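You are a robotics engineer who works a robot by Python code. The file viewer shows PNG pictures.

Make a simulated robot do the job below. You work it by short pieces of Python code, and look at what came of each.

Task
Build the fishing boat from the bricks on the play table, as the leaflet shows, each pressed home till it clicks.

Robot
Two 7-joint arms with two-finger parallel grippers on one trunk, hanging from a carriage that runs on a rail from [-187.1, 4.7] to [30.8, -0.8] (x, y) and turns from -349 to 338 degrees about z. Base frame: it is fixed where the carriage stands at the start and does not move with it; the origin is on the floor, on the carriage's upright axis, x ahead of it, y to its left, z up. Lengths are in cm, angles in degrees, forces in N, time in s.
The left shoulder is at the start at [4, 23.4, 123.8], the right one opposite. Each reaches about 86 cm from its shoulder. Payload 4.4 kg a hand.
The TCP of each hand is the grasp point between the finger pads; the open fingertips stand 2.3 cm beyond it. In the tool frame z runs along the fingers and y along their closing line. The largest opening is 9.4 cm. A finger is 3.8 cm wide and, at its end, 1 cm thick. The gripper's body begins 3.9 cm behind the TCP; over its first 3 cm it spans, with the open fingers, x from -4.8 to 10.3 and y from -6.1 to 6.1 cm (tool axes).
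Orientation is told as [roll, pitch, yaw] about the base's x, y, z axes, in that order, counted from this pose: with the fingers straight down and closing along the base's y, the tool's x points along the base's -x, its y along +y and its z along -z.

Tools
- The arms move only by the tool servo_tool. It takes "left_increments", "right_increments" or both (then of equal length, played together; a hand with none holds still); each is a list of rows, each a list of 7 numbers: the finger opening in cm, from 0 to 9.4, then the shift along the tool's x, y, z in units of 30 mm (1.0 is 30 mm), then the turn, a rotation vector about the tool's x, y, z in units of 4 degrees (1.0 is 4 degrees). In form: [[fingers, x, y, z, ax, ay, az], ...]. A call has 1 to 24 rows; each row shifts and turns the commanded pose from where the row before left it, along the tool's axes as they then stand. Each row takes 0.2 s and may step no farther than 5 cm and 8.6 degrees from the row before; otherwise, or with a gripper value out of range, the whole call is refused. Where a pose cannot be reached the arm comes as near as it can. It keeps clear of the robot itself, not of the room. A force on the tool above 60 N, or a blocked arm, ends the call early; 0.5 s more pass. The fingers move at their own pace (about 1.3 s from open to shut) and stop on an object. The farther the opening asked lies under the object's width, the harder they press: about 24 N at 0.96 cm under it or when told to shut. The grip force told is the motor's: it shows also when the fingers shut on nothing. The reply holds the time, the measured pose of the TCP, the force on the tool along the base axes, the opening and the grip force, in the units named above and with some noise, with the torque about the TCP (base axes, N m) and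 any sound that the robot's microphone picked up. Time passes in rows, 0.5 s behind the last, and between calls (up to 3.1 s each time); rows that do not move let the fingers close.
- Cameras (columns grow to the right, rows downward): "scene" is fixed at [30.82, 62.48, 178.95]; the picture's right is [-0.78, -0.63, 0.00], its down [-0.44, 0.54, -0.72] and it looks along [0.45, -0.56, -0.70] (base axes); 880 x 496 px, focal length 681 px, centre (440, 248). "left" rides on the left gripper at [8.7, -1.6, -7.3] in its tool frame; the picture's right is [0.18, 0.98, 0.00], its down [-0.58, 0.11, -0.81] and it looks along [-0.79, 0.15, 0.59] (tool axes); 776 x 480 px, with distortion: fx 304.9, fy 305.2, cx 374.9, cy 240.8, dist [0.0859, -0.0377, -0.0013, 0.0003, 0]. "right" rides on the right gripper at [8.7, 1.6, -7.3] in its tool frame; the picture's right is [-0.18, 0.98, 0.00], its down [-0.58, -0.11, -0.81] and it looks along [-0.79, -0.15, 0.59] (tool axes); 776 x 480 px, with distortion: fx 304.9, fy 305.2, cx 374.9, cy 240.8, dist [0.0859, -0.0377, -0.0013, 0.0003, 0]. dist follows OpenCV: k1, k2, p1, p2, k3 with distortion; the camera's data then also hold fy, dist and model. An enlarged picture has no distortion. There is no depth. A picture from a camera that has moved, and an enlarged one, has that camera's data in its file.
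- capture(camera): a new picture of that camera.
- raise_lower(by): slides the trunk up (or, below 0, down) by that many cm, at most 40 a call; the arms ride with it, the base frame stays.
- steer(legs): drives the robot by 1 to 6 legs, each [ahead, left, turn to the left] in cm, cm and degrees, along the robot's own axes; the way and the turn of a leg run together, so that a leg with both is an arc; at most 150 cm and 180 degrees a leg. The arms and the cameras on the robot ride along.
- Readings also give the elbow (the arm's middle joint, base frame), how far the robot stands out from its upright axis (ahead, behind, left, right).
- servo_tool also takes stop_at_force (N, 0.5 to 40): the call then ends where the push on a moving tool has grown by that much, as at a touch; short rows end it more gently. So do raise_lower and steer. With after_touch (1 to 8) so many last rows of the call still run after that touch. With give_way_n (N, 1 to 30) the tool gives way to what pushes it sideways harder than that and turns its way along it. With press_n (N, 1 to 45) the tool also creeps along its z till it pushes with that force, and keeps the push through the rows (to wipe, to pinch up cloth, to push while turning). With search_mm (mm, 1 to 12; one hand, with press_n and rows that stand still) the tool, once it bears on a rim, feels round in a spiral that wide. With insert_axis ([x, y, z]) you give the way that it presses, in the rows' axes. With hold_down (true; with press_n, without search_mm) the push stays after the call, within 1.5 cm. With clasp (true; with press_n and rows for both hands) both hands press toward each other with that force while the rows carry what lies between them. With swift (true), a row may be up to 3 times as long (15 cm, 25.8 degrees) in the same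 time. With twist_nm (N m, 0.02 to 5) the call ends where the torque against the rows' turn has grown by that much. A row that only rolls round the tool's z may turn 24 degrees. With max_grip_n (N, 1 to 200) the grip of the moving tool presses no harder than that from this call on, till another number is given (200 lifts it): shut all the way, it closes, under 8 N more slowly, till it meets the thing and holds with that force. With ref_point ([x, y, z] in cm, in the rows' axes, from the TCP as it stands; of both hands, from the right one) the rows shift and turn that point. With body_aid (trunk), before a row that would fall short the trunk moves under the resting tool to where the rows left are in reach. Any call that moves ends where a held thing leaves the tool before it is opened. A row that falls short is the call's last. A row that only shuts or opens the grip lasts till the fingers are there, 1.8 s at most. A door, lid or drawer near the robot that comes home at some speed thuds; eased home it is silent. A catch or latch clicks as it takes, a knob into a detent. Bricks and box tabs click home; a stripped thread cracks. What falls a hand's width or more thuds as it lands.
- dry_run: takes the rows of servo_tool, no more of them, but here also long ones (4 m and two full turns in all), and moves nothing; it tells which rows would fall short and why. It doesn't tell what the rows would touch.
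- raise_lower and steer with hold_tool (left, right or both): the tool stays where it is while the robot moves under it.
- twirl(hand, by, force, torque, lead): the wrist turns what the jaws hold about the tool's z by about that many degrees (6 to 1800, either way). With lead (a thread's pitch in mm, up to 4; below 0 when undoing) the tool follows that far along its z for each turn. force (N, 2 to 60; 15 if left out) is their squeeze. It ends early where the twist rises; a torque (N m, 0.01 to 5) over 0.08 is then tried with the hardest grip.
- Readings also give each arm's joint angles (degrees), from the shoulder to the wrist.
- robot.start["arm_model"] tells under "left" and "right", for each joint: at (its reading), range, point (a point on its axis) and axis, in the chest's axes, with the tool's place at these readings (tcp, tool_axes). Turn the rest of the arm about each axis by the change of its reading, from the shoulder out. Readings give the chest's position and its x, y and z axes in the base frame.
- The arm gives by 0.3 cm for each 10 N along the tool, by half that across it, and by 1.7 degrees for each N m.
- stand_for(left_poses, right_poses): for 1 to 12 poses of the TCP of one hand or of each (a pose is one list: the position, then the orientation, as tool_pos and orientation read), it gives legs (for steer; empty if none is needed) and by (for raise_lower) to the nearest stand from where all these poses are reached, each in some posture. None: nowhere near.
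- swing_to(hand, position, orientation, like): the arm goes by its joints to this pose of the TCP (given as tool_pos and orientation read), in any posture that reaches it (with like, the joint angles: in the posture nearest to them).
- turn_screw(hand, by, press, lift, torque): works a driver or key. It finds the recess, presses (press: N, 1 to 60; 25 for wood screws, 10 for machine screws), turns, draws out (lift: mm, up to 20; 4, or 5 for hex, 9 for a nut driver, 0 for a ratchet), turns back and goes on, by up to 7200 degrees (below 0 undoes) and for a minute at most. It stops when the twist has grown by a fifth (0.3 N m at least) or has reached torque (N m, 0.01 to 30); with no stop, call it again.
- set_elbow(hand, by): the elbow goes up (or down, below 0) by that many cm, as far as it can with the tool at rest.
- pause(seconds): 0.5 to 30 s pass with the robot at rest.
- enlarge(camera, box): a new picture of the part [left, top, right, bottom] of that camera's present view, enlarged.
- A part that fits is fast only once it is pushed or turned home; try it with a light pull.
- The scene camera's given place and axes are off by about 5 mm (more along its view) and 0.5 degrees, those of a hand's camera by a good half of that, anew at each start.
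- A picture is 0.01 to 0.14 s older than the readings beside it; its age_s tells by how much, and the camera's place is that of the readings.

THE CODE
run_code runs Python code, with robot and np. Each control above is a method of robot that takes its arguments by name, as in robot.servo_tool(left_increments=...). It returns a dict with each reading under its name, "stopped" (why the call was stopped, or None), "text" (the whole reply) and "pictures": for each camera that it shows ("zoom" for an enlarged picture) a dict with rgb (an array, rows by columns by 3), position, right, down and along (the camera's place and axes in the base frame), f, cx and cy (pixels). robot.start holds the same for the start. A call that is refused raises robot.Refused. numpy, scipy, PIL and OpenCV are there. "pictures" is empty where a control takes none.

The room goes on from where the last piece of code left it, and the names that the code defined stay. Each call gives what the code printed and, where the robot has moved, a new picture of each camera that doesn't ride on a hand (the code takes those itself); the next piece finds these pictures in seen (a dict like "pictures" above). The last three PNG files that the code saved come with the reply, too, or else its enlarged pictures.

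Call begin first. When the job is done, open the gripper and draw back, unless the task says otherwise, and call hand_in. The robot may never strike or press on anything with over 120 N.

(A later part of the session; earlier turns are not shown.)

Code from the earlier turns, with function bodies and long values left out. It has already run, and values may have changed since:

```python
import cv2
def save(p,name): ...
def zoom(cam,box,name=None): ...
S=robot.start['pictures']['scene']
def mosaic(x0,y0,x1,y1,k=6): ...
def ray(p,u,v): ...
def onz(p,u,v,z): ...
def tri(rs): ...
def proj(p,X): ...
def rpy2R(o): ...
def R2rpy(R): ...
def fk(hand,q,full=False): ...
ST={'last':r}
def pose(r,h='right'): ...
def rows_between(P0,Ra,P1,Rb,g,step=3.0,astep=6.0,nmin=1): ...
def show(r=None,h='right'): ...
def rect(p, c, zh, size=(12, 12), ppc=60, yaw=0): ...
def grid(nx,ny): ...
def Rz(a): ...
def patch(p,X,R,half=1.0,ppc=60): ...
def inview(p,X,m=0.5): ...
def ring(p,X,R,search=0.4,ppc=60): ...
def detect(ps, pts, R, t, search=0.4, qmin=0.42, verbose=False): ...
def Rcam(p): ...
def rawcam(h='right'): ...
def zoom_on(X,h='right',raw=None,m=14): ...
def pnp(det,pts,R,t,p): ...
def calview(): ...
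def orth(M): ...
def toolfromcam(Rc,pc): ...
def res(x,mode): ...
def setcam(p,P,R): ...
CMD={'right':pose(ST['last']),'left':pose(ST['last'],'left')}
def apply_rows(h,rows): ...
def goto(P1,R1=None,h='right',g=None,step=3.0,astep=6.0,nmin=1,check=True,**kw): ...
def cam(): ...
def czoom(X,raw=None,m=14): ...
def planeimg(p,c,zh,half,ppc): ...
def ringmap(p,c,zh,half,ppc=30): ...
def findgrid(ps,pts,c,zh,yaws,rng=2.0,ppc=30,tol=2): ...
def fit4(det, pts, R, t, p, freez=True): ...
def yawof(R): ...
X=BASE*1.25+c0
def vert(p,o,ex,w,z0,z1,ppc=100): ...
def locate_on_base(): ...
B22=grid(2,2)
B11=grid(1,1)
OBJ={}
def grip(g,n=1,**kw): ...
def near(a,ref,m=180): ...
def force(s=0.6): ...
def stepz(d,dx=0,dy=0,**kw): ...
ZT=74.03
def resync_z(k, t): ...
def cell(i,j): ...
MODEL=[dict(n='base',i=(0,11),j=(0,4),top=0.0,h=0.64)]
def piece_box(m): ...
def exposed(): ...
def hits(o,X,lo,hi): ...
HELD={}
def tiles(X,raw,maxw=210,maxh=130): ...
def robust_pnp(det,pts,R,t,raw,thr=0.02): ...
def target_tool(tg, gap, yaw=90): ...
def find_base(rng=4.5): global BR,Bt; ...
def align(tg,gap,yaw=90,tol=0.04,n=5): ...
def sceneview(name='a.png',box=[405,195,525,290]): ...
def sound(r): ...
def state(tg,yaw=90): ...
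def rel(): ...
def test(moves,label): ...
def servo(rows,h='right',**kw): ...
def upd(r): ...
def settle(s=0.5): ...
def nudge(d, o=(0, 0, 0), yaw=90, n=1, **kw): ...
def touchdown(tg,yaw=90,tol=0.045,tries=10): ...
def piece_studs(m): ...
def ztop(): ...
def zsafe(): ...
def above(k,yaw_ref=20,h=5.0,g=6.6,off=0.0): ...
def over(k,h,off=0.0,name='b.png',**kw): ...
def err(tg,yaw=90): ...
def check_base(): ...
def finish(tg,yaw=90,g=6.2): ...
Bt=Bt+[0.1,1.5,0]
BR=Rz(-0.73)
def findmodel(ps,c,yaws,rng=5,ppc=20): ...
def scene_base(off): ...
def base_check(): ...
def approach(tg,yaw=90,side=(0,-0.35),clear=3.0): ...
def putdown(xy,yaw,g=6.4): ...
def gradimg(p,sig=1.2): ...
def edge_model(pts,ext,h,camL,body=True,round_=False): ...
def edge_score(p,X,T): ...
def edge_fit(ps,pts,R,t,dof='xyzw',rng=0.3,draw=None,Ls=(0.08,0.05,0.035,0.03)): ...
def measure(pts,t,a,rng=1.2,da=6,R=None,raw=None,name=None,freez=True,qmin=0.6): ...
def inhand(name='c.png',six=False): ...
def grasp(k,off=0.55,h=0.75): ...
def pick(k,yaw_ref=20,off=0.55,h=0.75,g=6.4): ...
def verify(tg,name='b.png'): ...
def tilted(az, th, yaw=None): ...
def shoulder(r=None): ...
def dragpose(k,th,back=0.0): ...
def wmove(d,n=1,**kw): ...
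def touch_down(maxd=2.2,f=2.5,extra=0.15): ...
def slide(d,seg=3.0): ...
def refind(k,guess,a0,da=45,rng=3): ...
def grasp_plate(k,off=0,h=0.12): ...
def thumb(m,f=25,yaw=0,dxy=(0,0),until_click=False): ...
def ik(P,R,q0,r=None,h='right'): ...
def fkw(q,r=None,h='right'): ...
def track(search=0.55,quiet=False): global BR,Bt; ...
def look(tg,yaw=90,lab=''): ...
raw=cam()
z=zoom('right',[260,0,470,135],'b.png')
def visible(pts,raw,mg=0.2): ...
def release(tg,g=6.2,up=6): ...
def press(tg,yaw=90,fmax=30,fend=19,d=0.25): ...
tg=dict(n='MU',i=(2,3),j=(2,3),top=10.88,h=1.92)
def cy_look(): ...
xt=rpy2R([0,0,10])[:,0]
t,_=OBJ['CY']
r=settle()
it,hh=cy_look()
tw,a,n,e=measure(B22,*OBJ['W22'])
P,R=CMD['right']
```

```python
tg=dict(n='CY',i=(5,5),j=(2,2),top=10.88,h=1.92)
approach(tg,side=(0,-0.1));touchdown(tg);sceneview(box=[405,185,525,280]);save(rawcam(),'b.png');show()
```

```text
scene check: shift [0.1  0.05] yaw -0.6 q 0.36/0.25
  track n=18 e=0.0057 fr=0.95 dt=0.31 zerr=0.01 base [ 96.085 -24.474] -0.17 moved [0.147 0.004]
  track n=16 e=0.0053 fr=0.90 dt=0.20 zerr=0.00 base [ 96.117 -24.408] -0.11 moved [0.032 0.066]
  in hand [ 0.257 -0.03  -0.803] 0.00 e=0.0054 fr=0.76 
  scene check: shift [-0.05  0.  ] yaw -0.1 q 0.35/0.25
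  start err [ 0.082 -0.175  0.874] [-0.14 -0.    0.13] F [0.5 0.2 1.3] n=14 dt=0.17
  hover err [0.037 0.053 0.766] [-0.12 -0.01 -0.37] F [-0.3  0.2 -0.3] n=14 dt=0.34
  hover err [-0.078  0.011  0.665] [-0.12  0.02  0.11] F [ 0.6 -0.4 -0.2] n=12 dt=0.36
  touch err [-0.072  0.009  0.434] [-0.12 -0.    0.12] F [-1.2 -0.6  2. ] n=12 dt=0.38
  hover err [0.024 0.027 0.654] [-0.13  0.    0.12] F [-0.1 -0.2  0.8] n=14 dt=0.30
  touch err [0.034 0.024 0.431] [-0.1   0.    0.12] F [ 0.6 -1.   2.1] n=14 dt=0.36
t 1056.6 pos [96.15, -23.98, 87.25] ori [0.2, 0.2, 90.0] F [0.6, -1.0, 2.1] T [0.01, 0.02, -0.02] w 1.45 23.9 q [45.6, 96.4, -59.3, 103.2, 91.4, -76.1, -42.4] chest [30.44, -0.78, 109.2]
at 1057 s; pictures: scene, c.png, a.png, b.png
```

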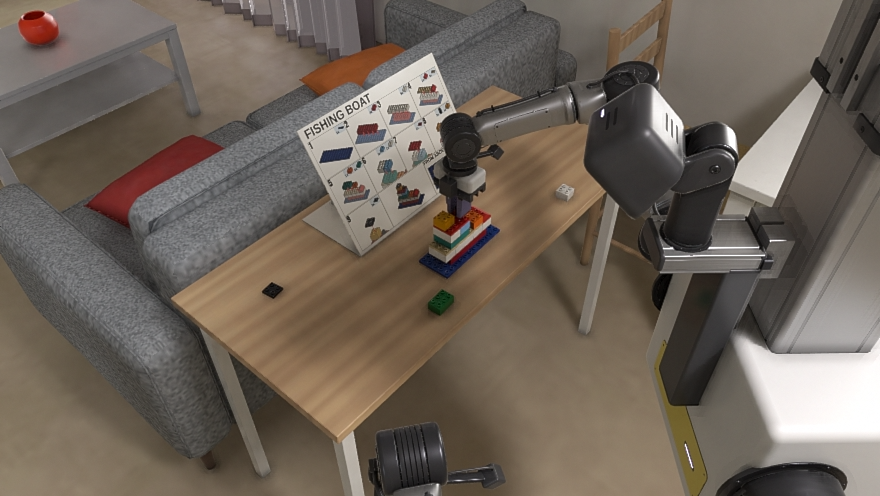

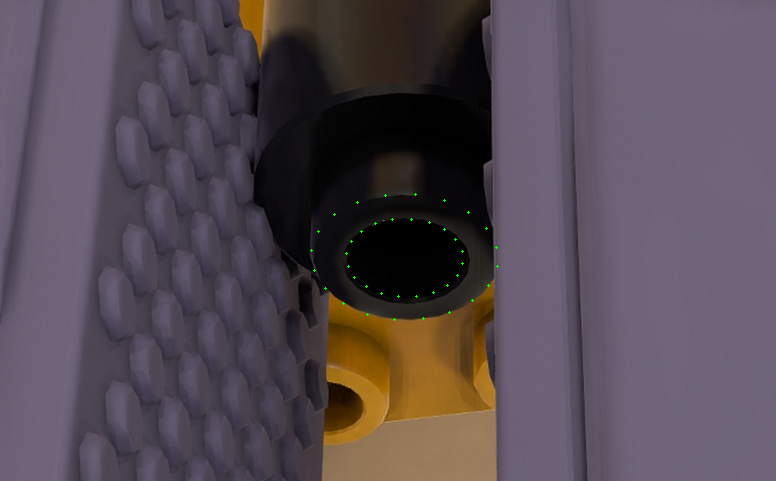

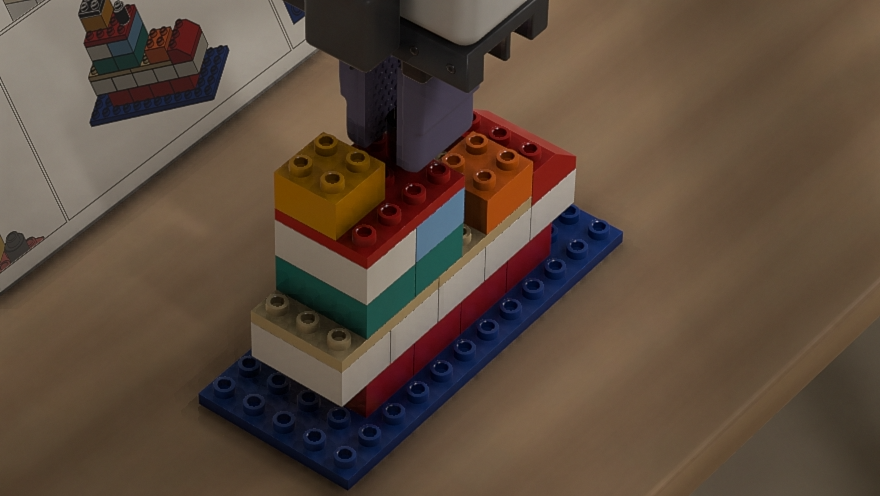

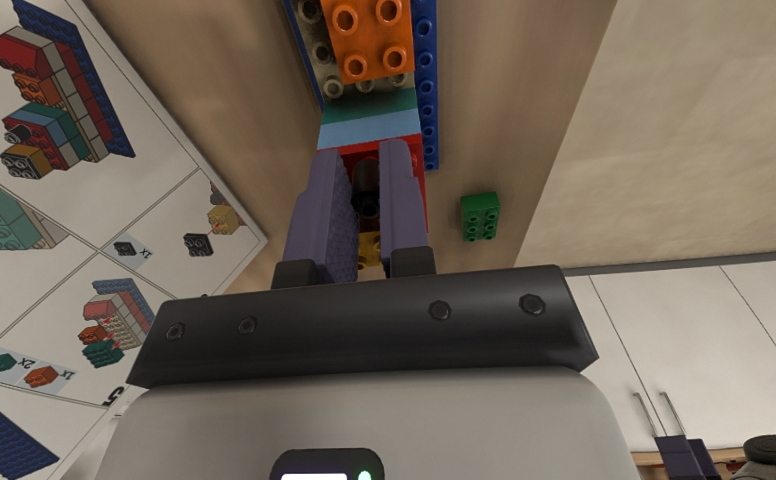

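```python
def seat(tg,aims,yaw=90,zin=0.385):
    e,o,F=look(tg,yaw,'start');m=e.copy();m[2]-=max(F[2],0)*0.04;V=0.05**2
    def kal(m,V,e,z=True):
        V=V+0.02**2;K=V/(V+0.05**2);m=m+K*(e-m)*[1,1,z];return m,V*(1-K)
    for a in aims:
        d=np.r_[a,0.62]-m;nudge(d,(0,0,0),yaw);m=m+d;e,o,F=look(tg,yaw,'hover');m,V=kal(m,V,e)
        d=np.r_[a,0.28]-m;nudge(d,(0,0,0),yaw);m=m+d;e,o,F=look(tg,yaw,'touch');m,V=kal(m,V,e,False)
        if e[2]<zin: return True
    return False
print(seat(tg,[(0,0)]*5))
```

```text
start err [0.033 0.021 0.436] [-0.11 -0.01  0.12] F [-0.1 -0.2  2.3] n=14 dt=0.37
  hover err [-0.051 -0.047  0.531] [-0.13 -0.    0.13] F [-0.1  0.  -0.7] n=14 dt=0.31
  touch err [-0.013 -0.034  0.322] [-0.11 -0.03  0.14] F [-1.3  0.1  2.2] n=14 dt=0.39
True
at 1059 s; pictures: scene, 3249_zoom.png, 3253_zoom.png, 3254_zoom.png
```

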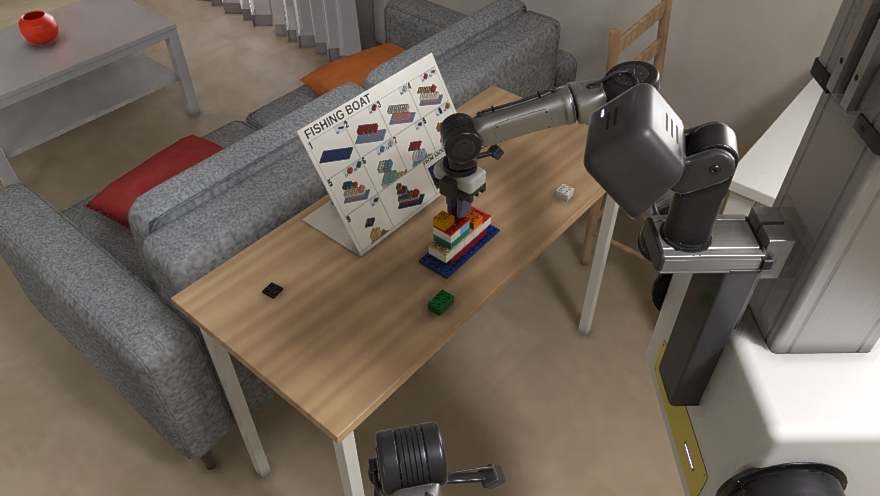

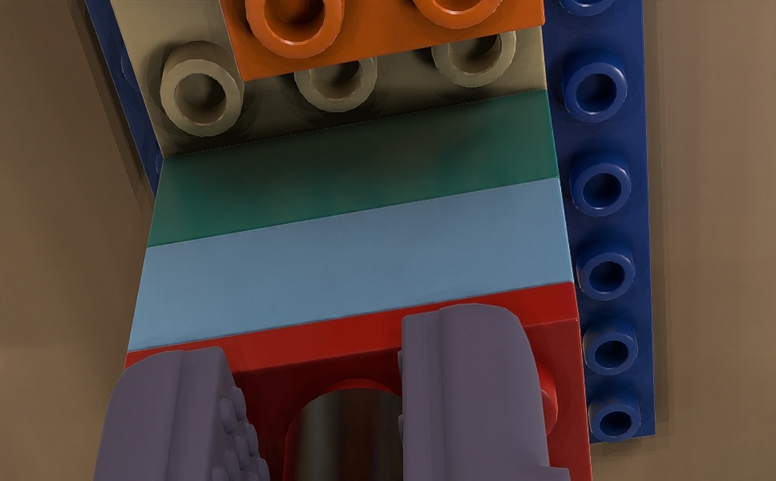

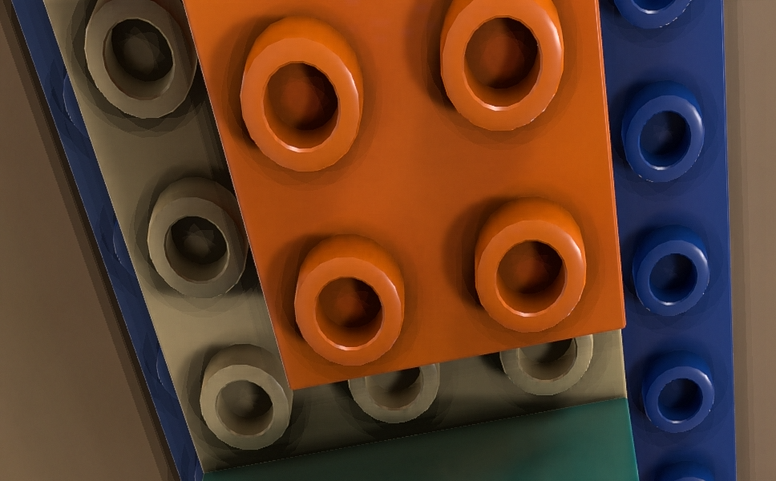

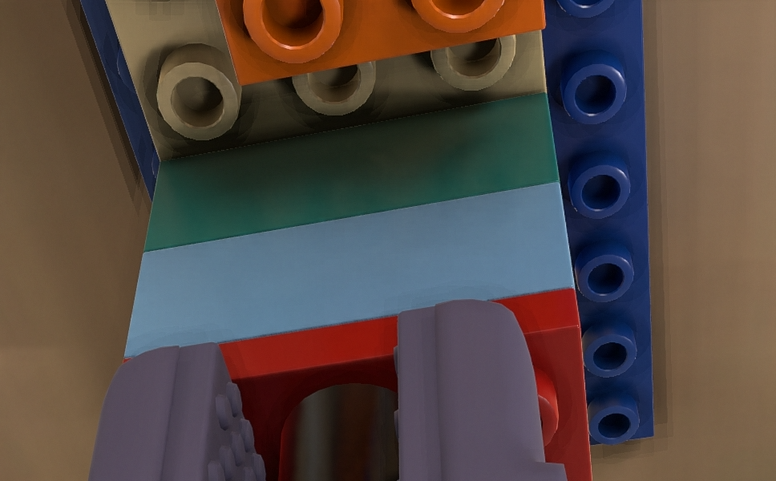

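```python
ok=press(tg,fmax=16,fend=10,d=0.18);print(ok);inhand()
if ok: finish(tg,g=3.0)
sceneview(box=[405,185,525,280])
```

```text
press 0.18 err [-0.011 -0.035  0.26 ] [-0.11 -0.04  0.15] F [-1.7  0.8  3.6] n=14 dt=0.39
  SOUND ['heard: click']
  press 0.36 err [-0.009 -0.036  0.017] [-0.11 -0.06  0.14] F [-1.8 -0.1  3.7] n=14 dt=0.41
  more err [-0.012 -0.042  0.014] [-0.18 -0.17  0.14] F [-0.5  1.   6. ] n=14 dt=0.39
True
  in hand [ 0.261 -0.032 -0.803] 0.00 e=0.0054 fr=0.79 
  before opening F [0.9 0.9 2.7]
  track n=20 e=0.0044 fr=0.92 dt=0.44 zerr=-0.09 base [ 96.24  -24.349] -0.21 moved [0.108 0.   ]
  verify CY off [-0.006 -0.01   0.   ] on grid: dz -0.015 yaw 0.00 19 1 e 0.0045 0.0052 fr 0.94 0.94
at 1068 s; pictures: scene, c.png, b.png, a.png
```

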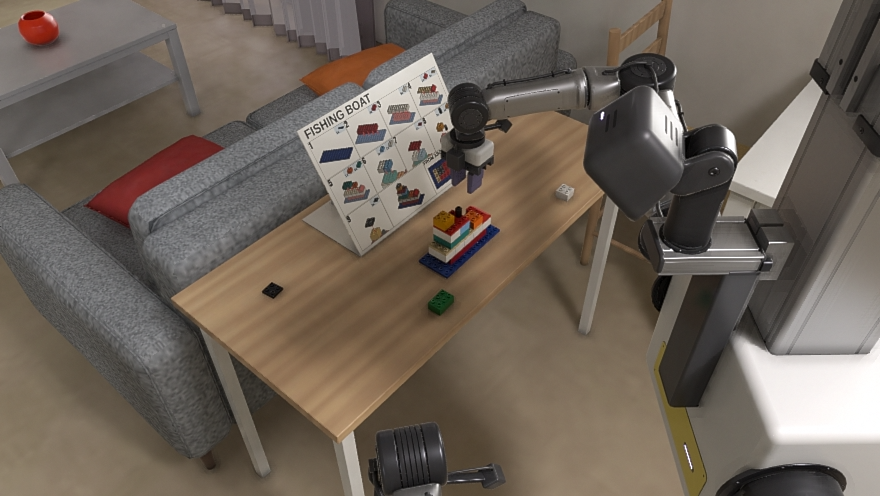

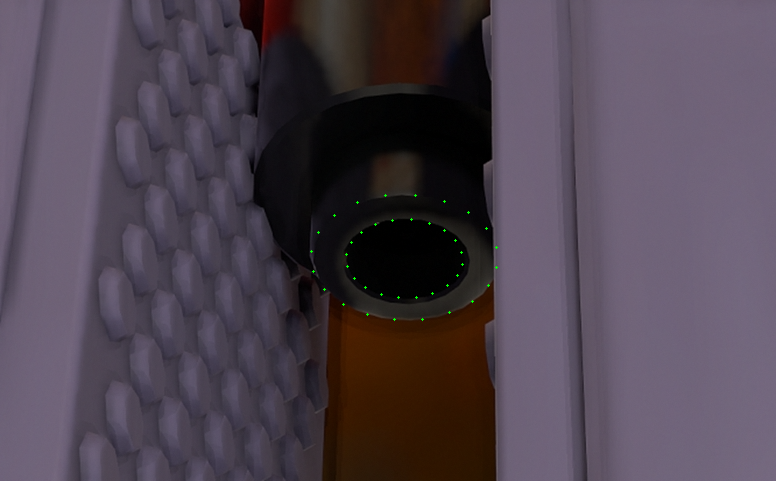

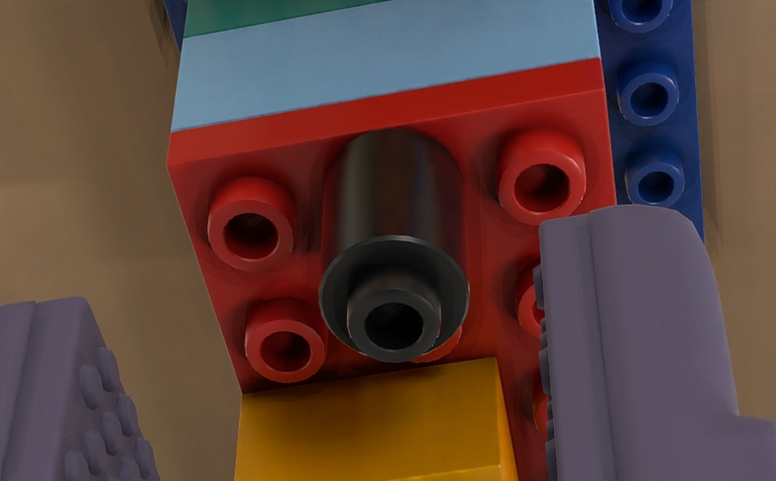

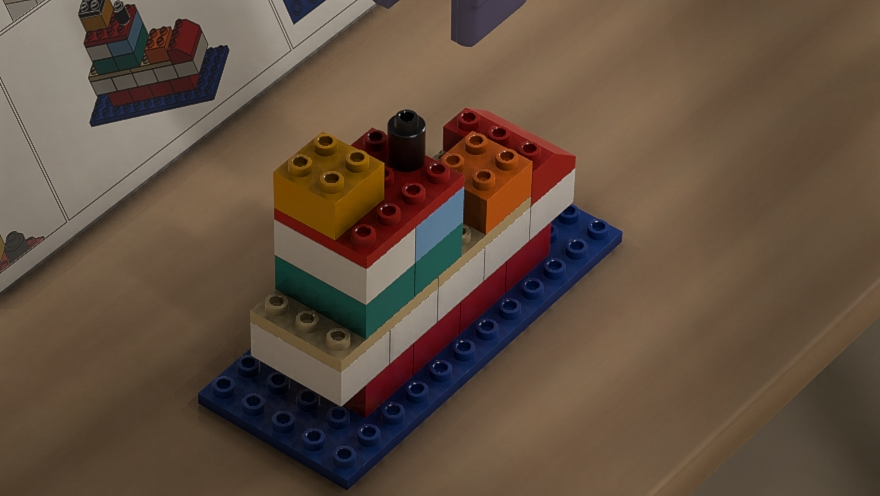

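```python
goto([90,-24,97],30,g=4.8)
r=upd(robot.steer(legs=[[0,0,25]]));r=upd(robot.raise_lower(by=-3));show();print(r['robot x, y, heading'],r['right_elbow'])
goto([105,8,zsafe()],7)
above('Kp',7,g=4.8,off=0);over('Kp',2.9);over('Kp',0.7);show();print(ST['last']['right_elbow'])
```

```text
t 1073.5 pos [94.51, 4.06, 93.94] ori [0.4, 0.1, 55.6] F [0.0, 0.0, -0.1] T [-0.01, 0.03, 0.02] w 4.84 0.2 q [51.6, 106.8, -53.9, 115.9, 99.4, -84.6, 21.9] chest [30.46, -0.75, 106.19]
[30.63, -0.78, 65.6] [84.73, -27.18, 112.87]
Kp at [118.334  10.698  75.136] 6.96 4 0.0056
Kp 6.96 4 0.0051 in tool [0.031 0.03  4.15 ] tip over table 2.91
Kp 6.97 4 0.0047 in tool [-0.061 -0.023  1.798] tip over table 0.56
t 1082.4 pos [118.21, 10.64, 76.75] ori [0.1, 0.0, 7.0] F [0.9, 0.1, 0.5] T [0.02, -0.01, -0.01] w 4.84 0.0 q [54.1, 63.4, -45.1, 37.8, 71.3, -85.0, 27.5] chest [30.48, -0.71, 105.98]
[89.87, -5.17, 97.09]
at 1082 s; pictures: scene, b.png
```

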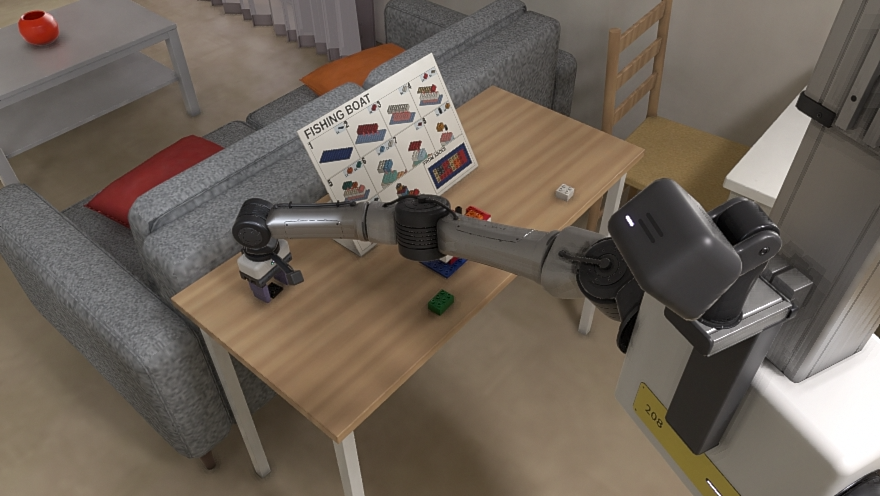

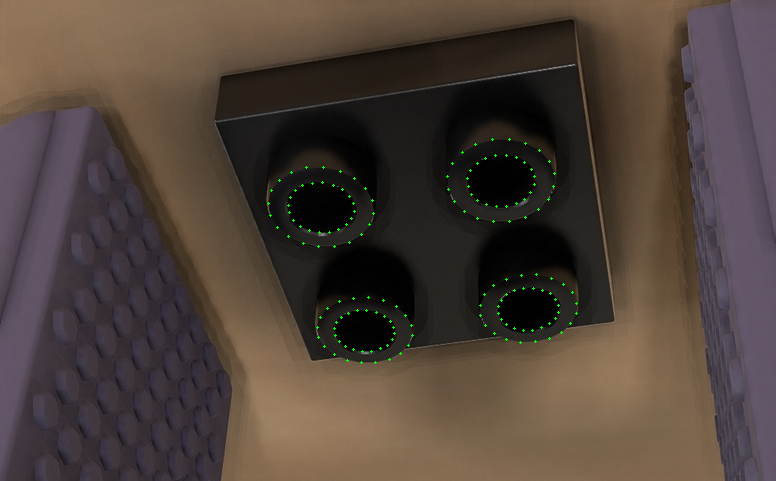

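```python
grasp_plate('Kp')
goto([100,4,96],30);show();print(ST['last']['right_elbow'])
r=upd(robot.raise_lower(by=5));r=upd(robot.steer(legs=[[0,0,-25]]));show();print(r['robot x, y, heading'])
tg=dict(n='Kp',i=(2,3),j=(2,3),top=11.52,h=0.64)
approach(tg,side=(0,0));touchdown(tg);sceneview(box=[405,185,525,280]);save(rawcam(),'b.png');show()
```

```text
Kp 6.95 4 0.0045 in tool [-0.054 -0.013  1.568] tip over table 0.33
   [0.096 0.011 1.355] tip 0.12 [0.1, -0.5, 0.5]
  grip 3.09 24.3 [0.0, -1.3, -0.1]
  in hand [-0.072 -0.036 -1.369] -0.26 e=0.0061 fr=0.84 6dof [-0.124 -0.024 -1.315] [ 0.34  0.71 -0.14] 0.0040
t 1090.9 pos [100.13, 4.04, 96.14] ori [0.2, 0.3, 30.2] F [-0.5, -0.8, 0.1] T [-0.01, -0.01, 0.0] w 3.09 24.4 q [49.2, 102.9, -47.1, 103.4, 99.2, -90.7, 39.1] chest [30.47, -0.72, 105.85]
[85.74, -25.26, 111.62]
t 1093.9 pos [95.85, -25.43, 101.09] ori [0.3, 0.3, 5.5] F [-0.1, -0.8, 0.2] T [-0.03, 0.04, 0.0] w 3.09 24.1 q [52.0, 102.4, -49.3, 103.4, 98.6, -91.5, 39.3] chest [30.51, -0.71, 111.04]
[30.87, -0.7, 40.9]
  scene check: shift [-0.15 -0.05] yaw -0.2 q 0.37/0.25
  track n=13 e=0.0053 fr=0.89 dt=0.25 zerr=-0.08 base [ 96.22  -24.466] -0.16 moved [-0.021 -0.118]
  track n=13 e=0.0076 fr=0.82 dt=0.13 zerr=0.03 base [ 96.117 -24.53 ] -0.29 moved [-0.103 -0.064]
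  in hand [-0.072 -0.034 -1.354] -0.24 e=0.0065 fr=0.86 6dof [-0.127 -0.021 -1.298] [ 0.12  0.8  -0.28] 0.0041
  scene check: shift [-0.05  0.15] yaw -0.3 q 0.32/0.22
  start err [0.192 0.028 0.918] [-0.22  0.28  0.22] F [ 0.1 -0.1 -0.3] n=6 dt=0.47
  hover err [-0.025 -0.038  0.802] [ 0.13 -0.15  0.23] F [ 0.  -0.3  0.3] n=6 dt=0.51
  hover err [0.057 0.04  0.597] [ 0.14 -0.12 -0.29] F [-0.1  0.3  0.2] n=6 dt=0.48
  touch err [0.025 0.051 0.305] [ 0.26 -0.19 -0.17] F [-0.4 -1.1  2.6] n=7 dt=0.38
t 1104.6 pos [97.08, -19.64, 88.34] ori [0.5, 0.1, 89.9] F [-0.4, -1.1, 2.6] T [0.03, 0.02, -0.02] w 3.09 24.2 q [44.2, 91.5, -55.7, 102.5, 88.9, -79.0, -37.8] chest [30.53, -0.73, 111.04]
at 1105 s; pictures: scene, c.png, a.png, b.png
```

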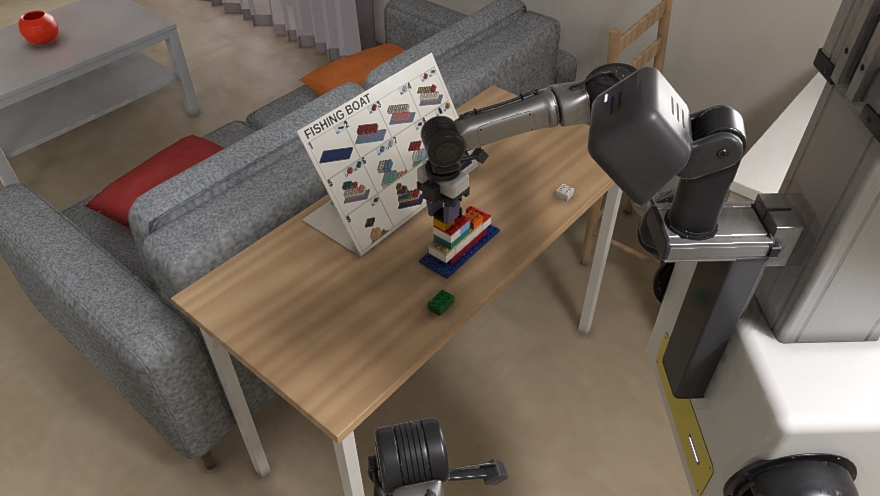

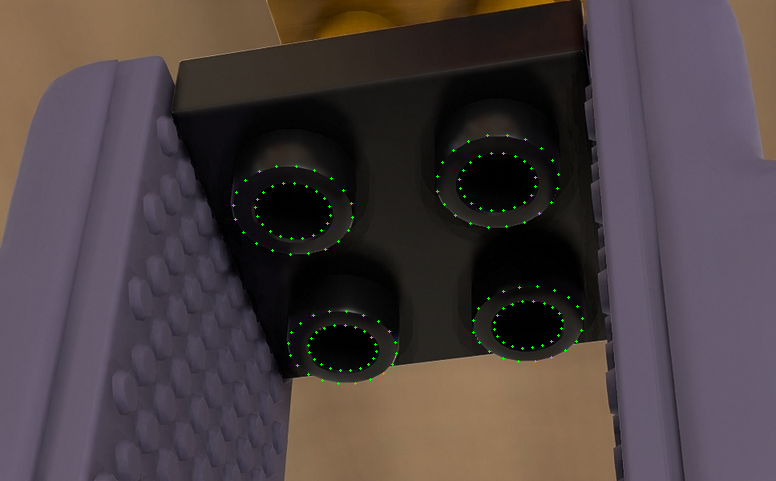

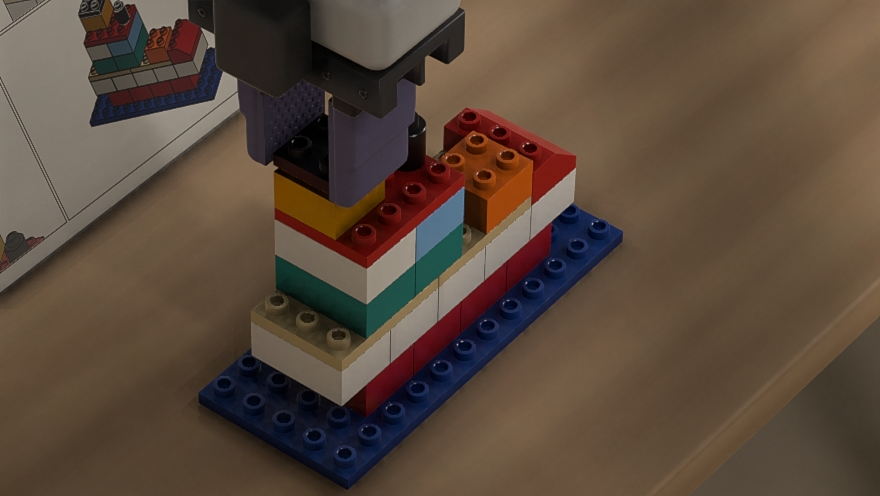

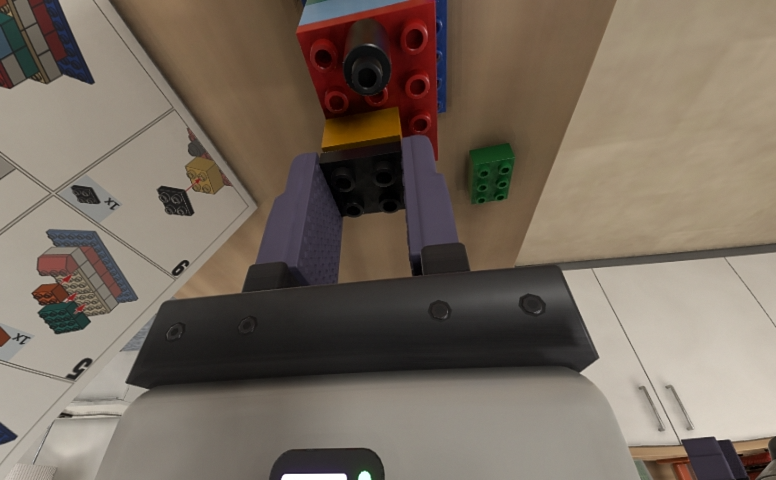

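```python
ok=press(tg,fmax=22,fend=17,d=0.22);print(ok)
if ok: finish(tg,g=4.8)
sceneview(box=[405,185,525,280])
```

```text
press 0.22 err [0.015 0.055 0.287] [-0.18 -0.14 -0.32] F [ 0.5 -0.2  6.7] n=7 dt=0.53
  press 0.44 err [0.017 0.048 0.272] [-0.08 -0.28 -0.3 ] F [-1.2  0.3  7.6] n=7 dt=0.54
  SOUND ['heard: click']
  press 0.66 err [ 0.02   0.046 -0.013] [ 0.02 -0.23 -0.24] F [-0.4 -0.5  8.9] n=7 dt=0.43
  more err [ 0.007  0.043 -0.015] [-0.21 -0.33 -0.26] F [ 0.4 -0.1 11.7] n=6 dt=0.45
True
  before opening F [ 0.6 -0.2  2.1]
  track n=15 e=0.0063 fr=0.87 dt=0.23 zerr=0.08 base [ 96.065 -24.435] -0.35 moved [-0.071 -0.02 ]
  verify Kp off [0.005 0.001 0.012] on grid: dz 0.015 yaw -0.11 11 4 e 0.0050 0.0041 fr 0.85 0.92
at 1114 s; pictures: scene, b.png, a.png
```

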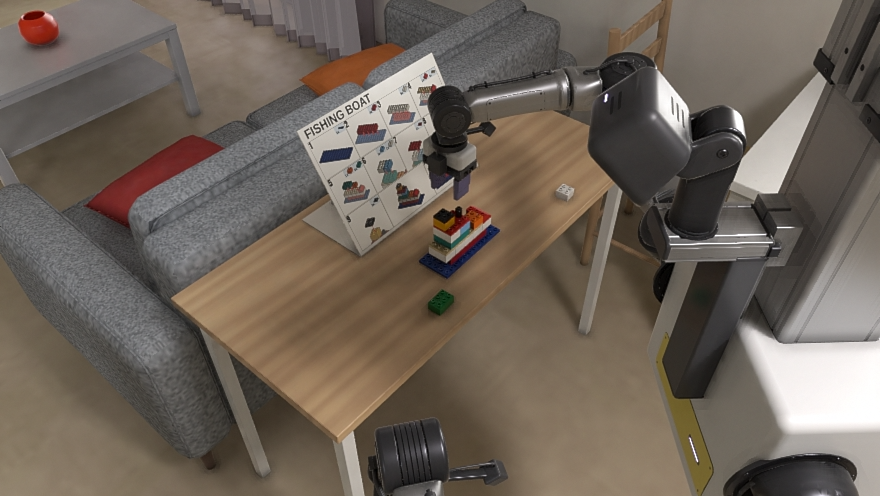

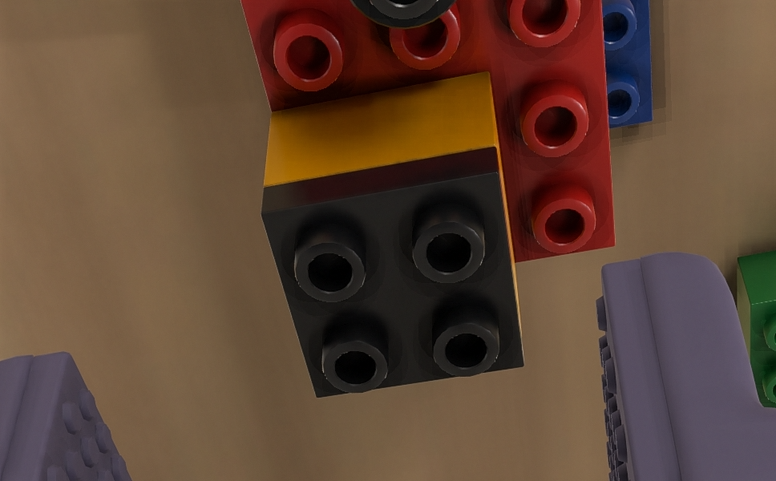

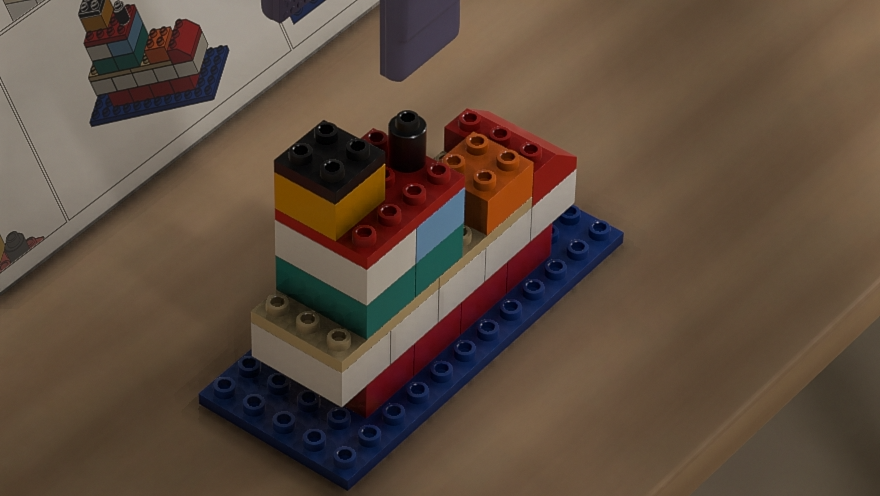

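```python
goto([86,-24,95],45,g=9.4);goto([80,-25,92],0);goto([79,-25,88],tilted(0,25,0));settle()
raw=cam();save(raw,'c.png')
X=np.array([[x,y,z] for x in(-4,2.4) for y in(-9.6,9.6) for z in(-1,11.6)])@BR.T+Bt
z=czoom(X,raw,4);save(z['rgb'][::-1,::-1].copy(),'a.png')
X=np.array([[-2.4,y,z] for y in(-8.5,0) for z in(-0.6,7)])@BR.T+Bt;za=czoom(X,raw,3)
X=np.array([[-2.4,y,z] for y in(0,8.5) for z in(-0.6,11.6)])@BR.T+Bt;zb=czoom(X,raw,3)
save(np.hstack([zb['rgb'][::-1,::-1],za['rgb'][::-1,::-1]]).copy(),'b.png')
```

```text
Traceback (most recent call last):
  File "code91", line 2, in <module>
    goto([86,-24,95],45,g=9.4);goto([80,-25,92],0);goto([79,-25,88],tilted(0,25,0));settle()
                                                   ~~~~^^^^^^^^^^^^^^^^^^^^^^^^^^^^
  File "code16", line 32, in goto
    if 'every row is in reach' not in t: raise RuntimeError(t)
                                         ^^^^^^^^^^^^^^^^^^^^^
RuntimeError: right hand would fall short: row 4, 5 (row 4: joint 4 at its end (1 is at the shoulder); short by 0.5 cm and 3.0 degrees; the last pose is in reach with the trunk moved by 5.0 cm; with body_aid the robot looks for a place from which the rows are in reach)
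at 1118 s; pictures: scene
```

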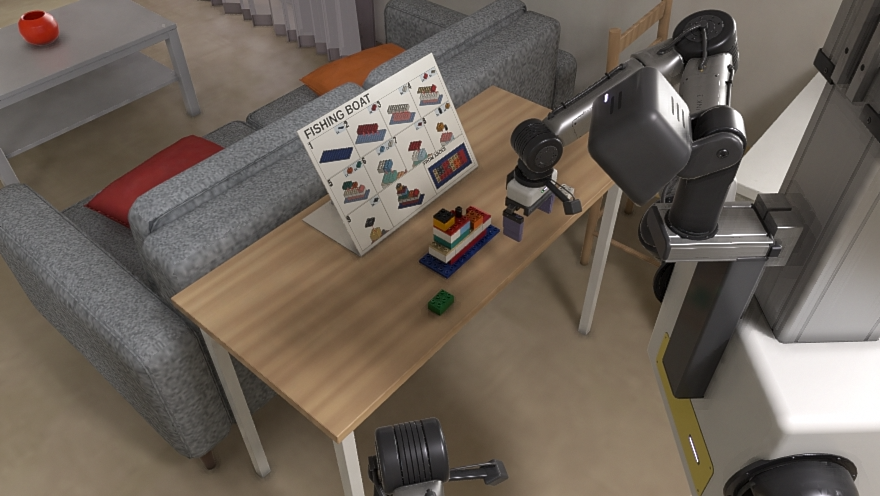

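```python
goto([84,-26,89.5],tilted(0,15,0));settle()
raw=cam();save(raw,'c.png')
X=np.array([[x,y,z] for x in(-4,2.4) for y in(-9.6,9.6) for z in(-1,11.6)])@BR.T+Bt
z=czoom(X,raw,4);save(z['rgb'][::-1,::-1].copy(),'a.png')
X=np.array([[-2.4,y,z] for y in(-8.5,0) for z in(-0.6,7)])@BR.T+Bt;za=czoom(X,raw,3)
X=np.array([[-2.4,y,z] for y in(0,8.5) for z in(-0.6,11.6)])@BR.T+Bt;zb=czoom(X,raw,3)
save(np.hstack([zb['rgb'][::-1,::-1],za['rgb'][::-1,::-1]]).copy(),'b.png')
```

```text
at 1120 s; pictures: scene, c.png, a.png, b.png
```

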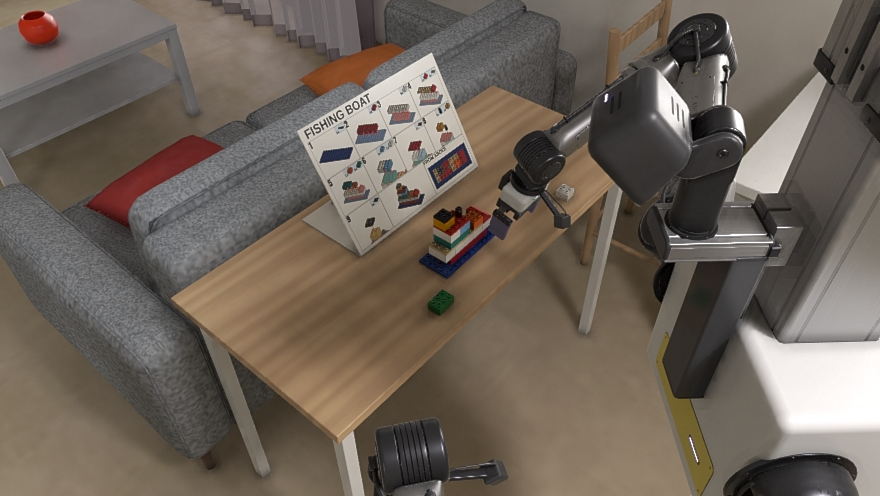

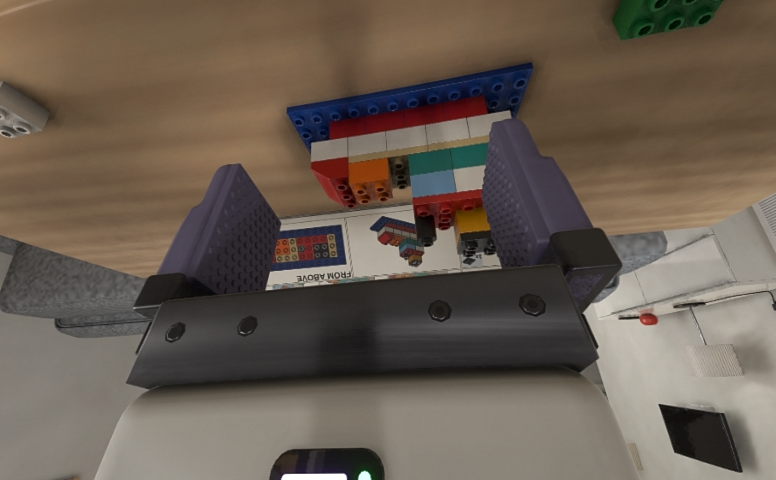

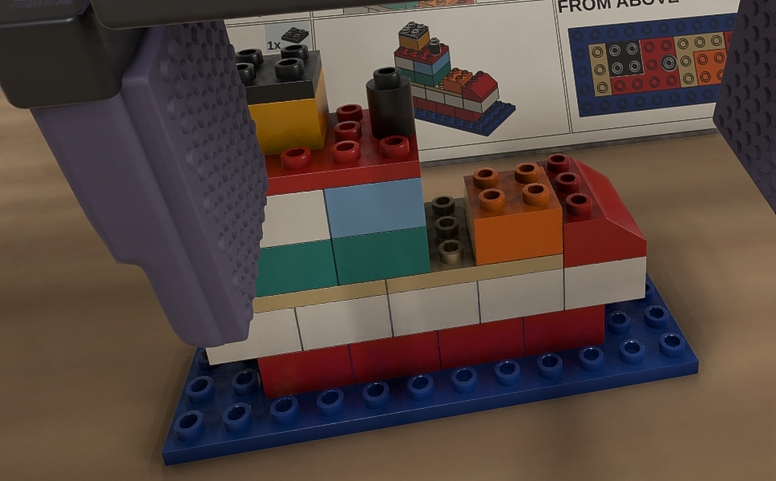

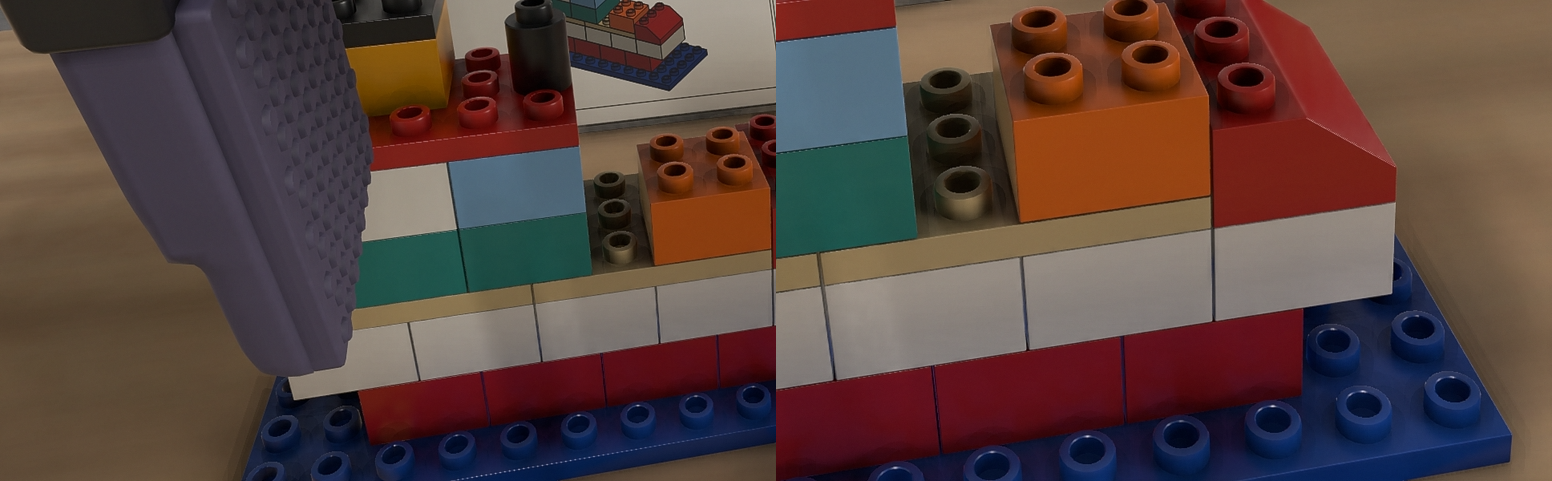

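```python
goto([78,-40,102],20,g=9.4);r=upd(robot.raise_lower(by=8));r=upd(robot.steer(legs=[[0,0,-40]]));r=upd(robot.steer(legs=[[-15,0,0]]));settle(2);show();show(h='left')
s1=robot.capture(camera='scene')['pictures']['scene']
a=S['rgb'][40:420,230:680];b=s1['rgb'][40:420,230:680]
save(cv2.resize(((a.astype(int)+b)//2).astype(np.uint8),None,fx=2.2,fy=2.2,interpolation=cv2.INTER_CUBIC),'b.png')
sceneview(box=[395,185,535,290])
```

```text
t 1129.4 pos [27.04, -60.94, 110.17] ori [-0.3, 0.0, -19.9] F [0.3, 0.5, 0.1] T [0.0, -0.02, -0.01] w 9.4 0.1 q [53.3, 143.1, -71.9, 124.3, 111.2, -69.9, 2.9] chest [15.69, -0.35, 118.93]
t 1129.4 pos [59.4, 10.18, 102.04] ori [0.0, 0.0, 0.9] F [-0.4, -0.5, 0.2] T [-0.03, -0.01, -0.02] w 9.39 0.0 q [63.6, 28.1, -59.4, 117.1, 75.7, -115.1, 79.6] chest [15.69, -0.35, 118.93]
at 1129 s; pictures: scene, b.png, a.png
```

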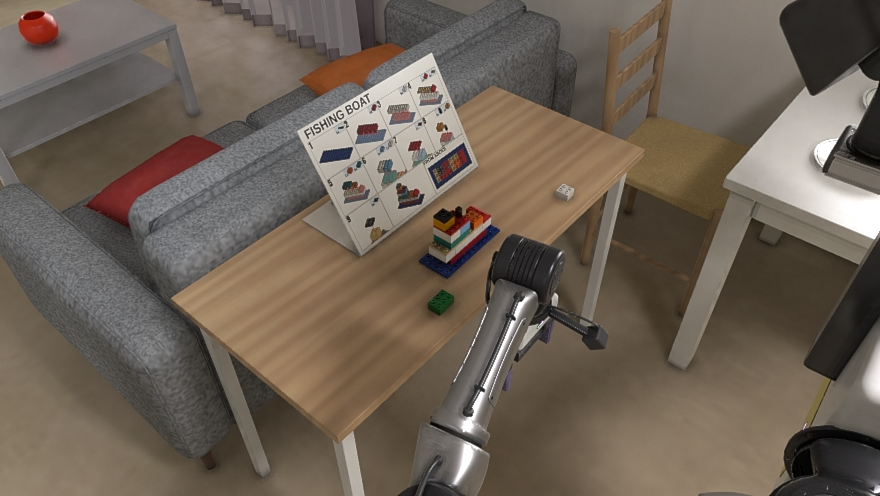

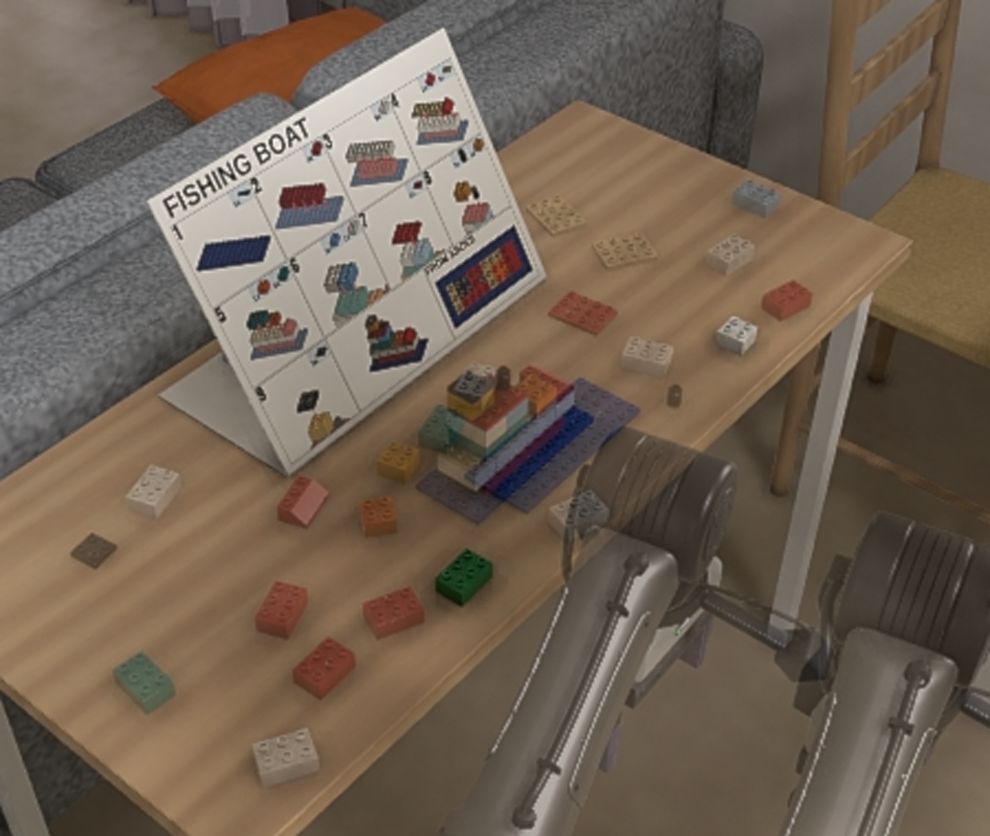

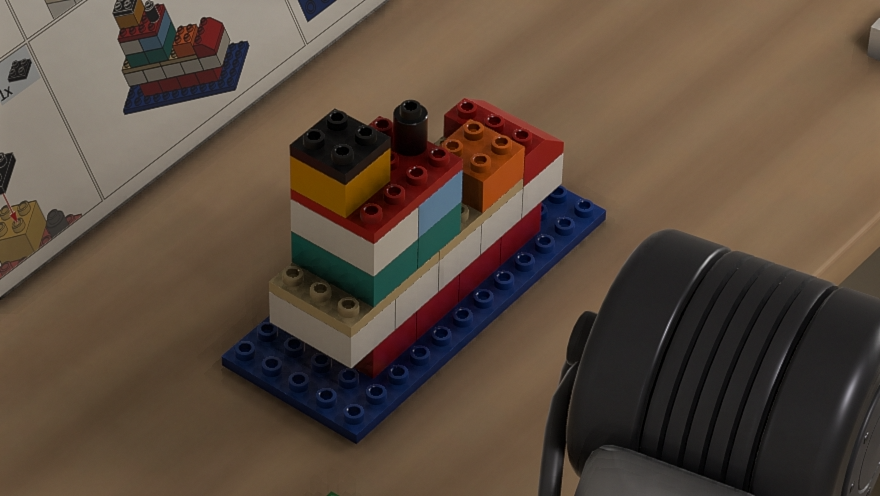

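Request:
hand_in()

```text
Handed in.
```

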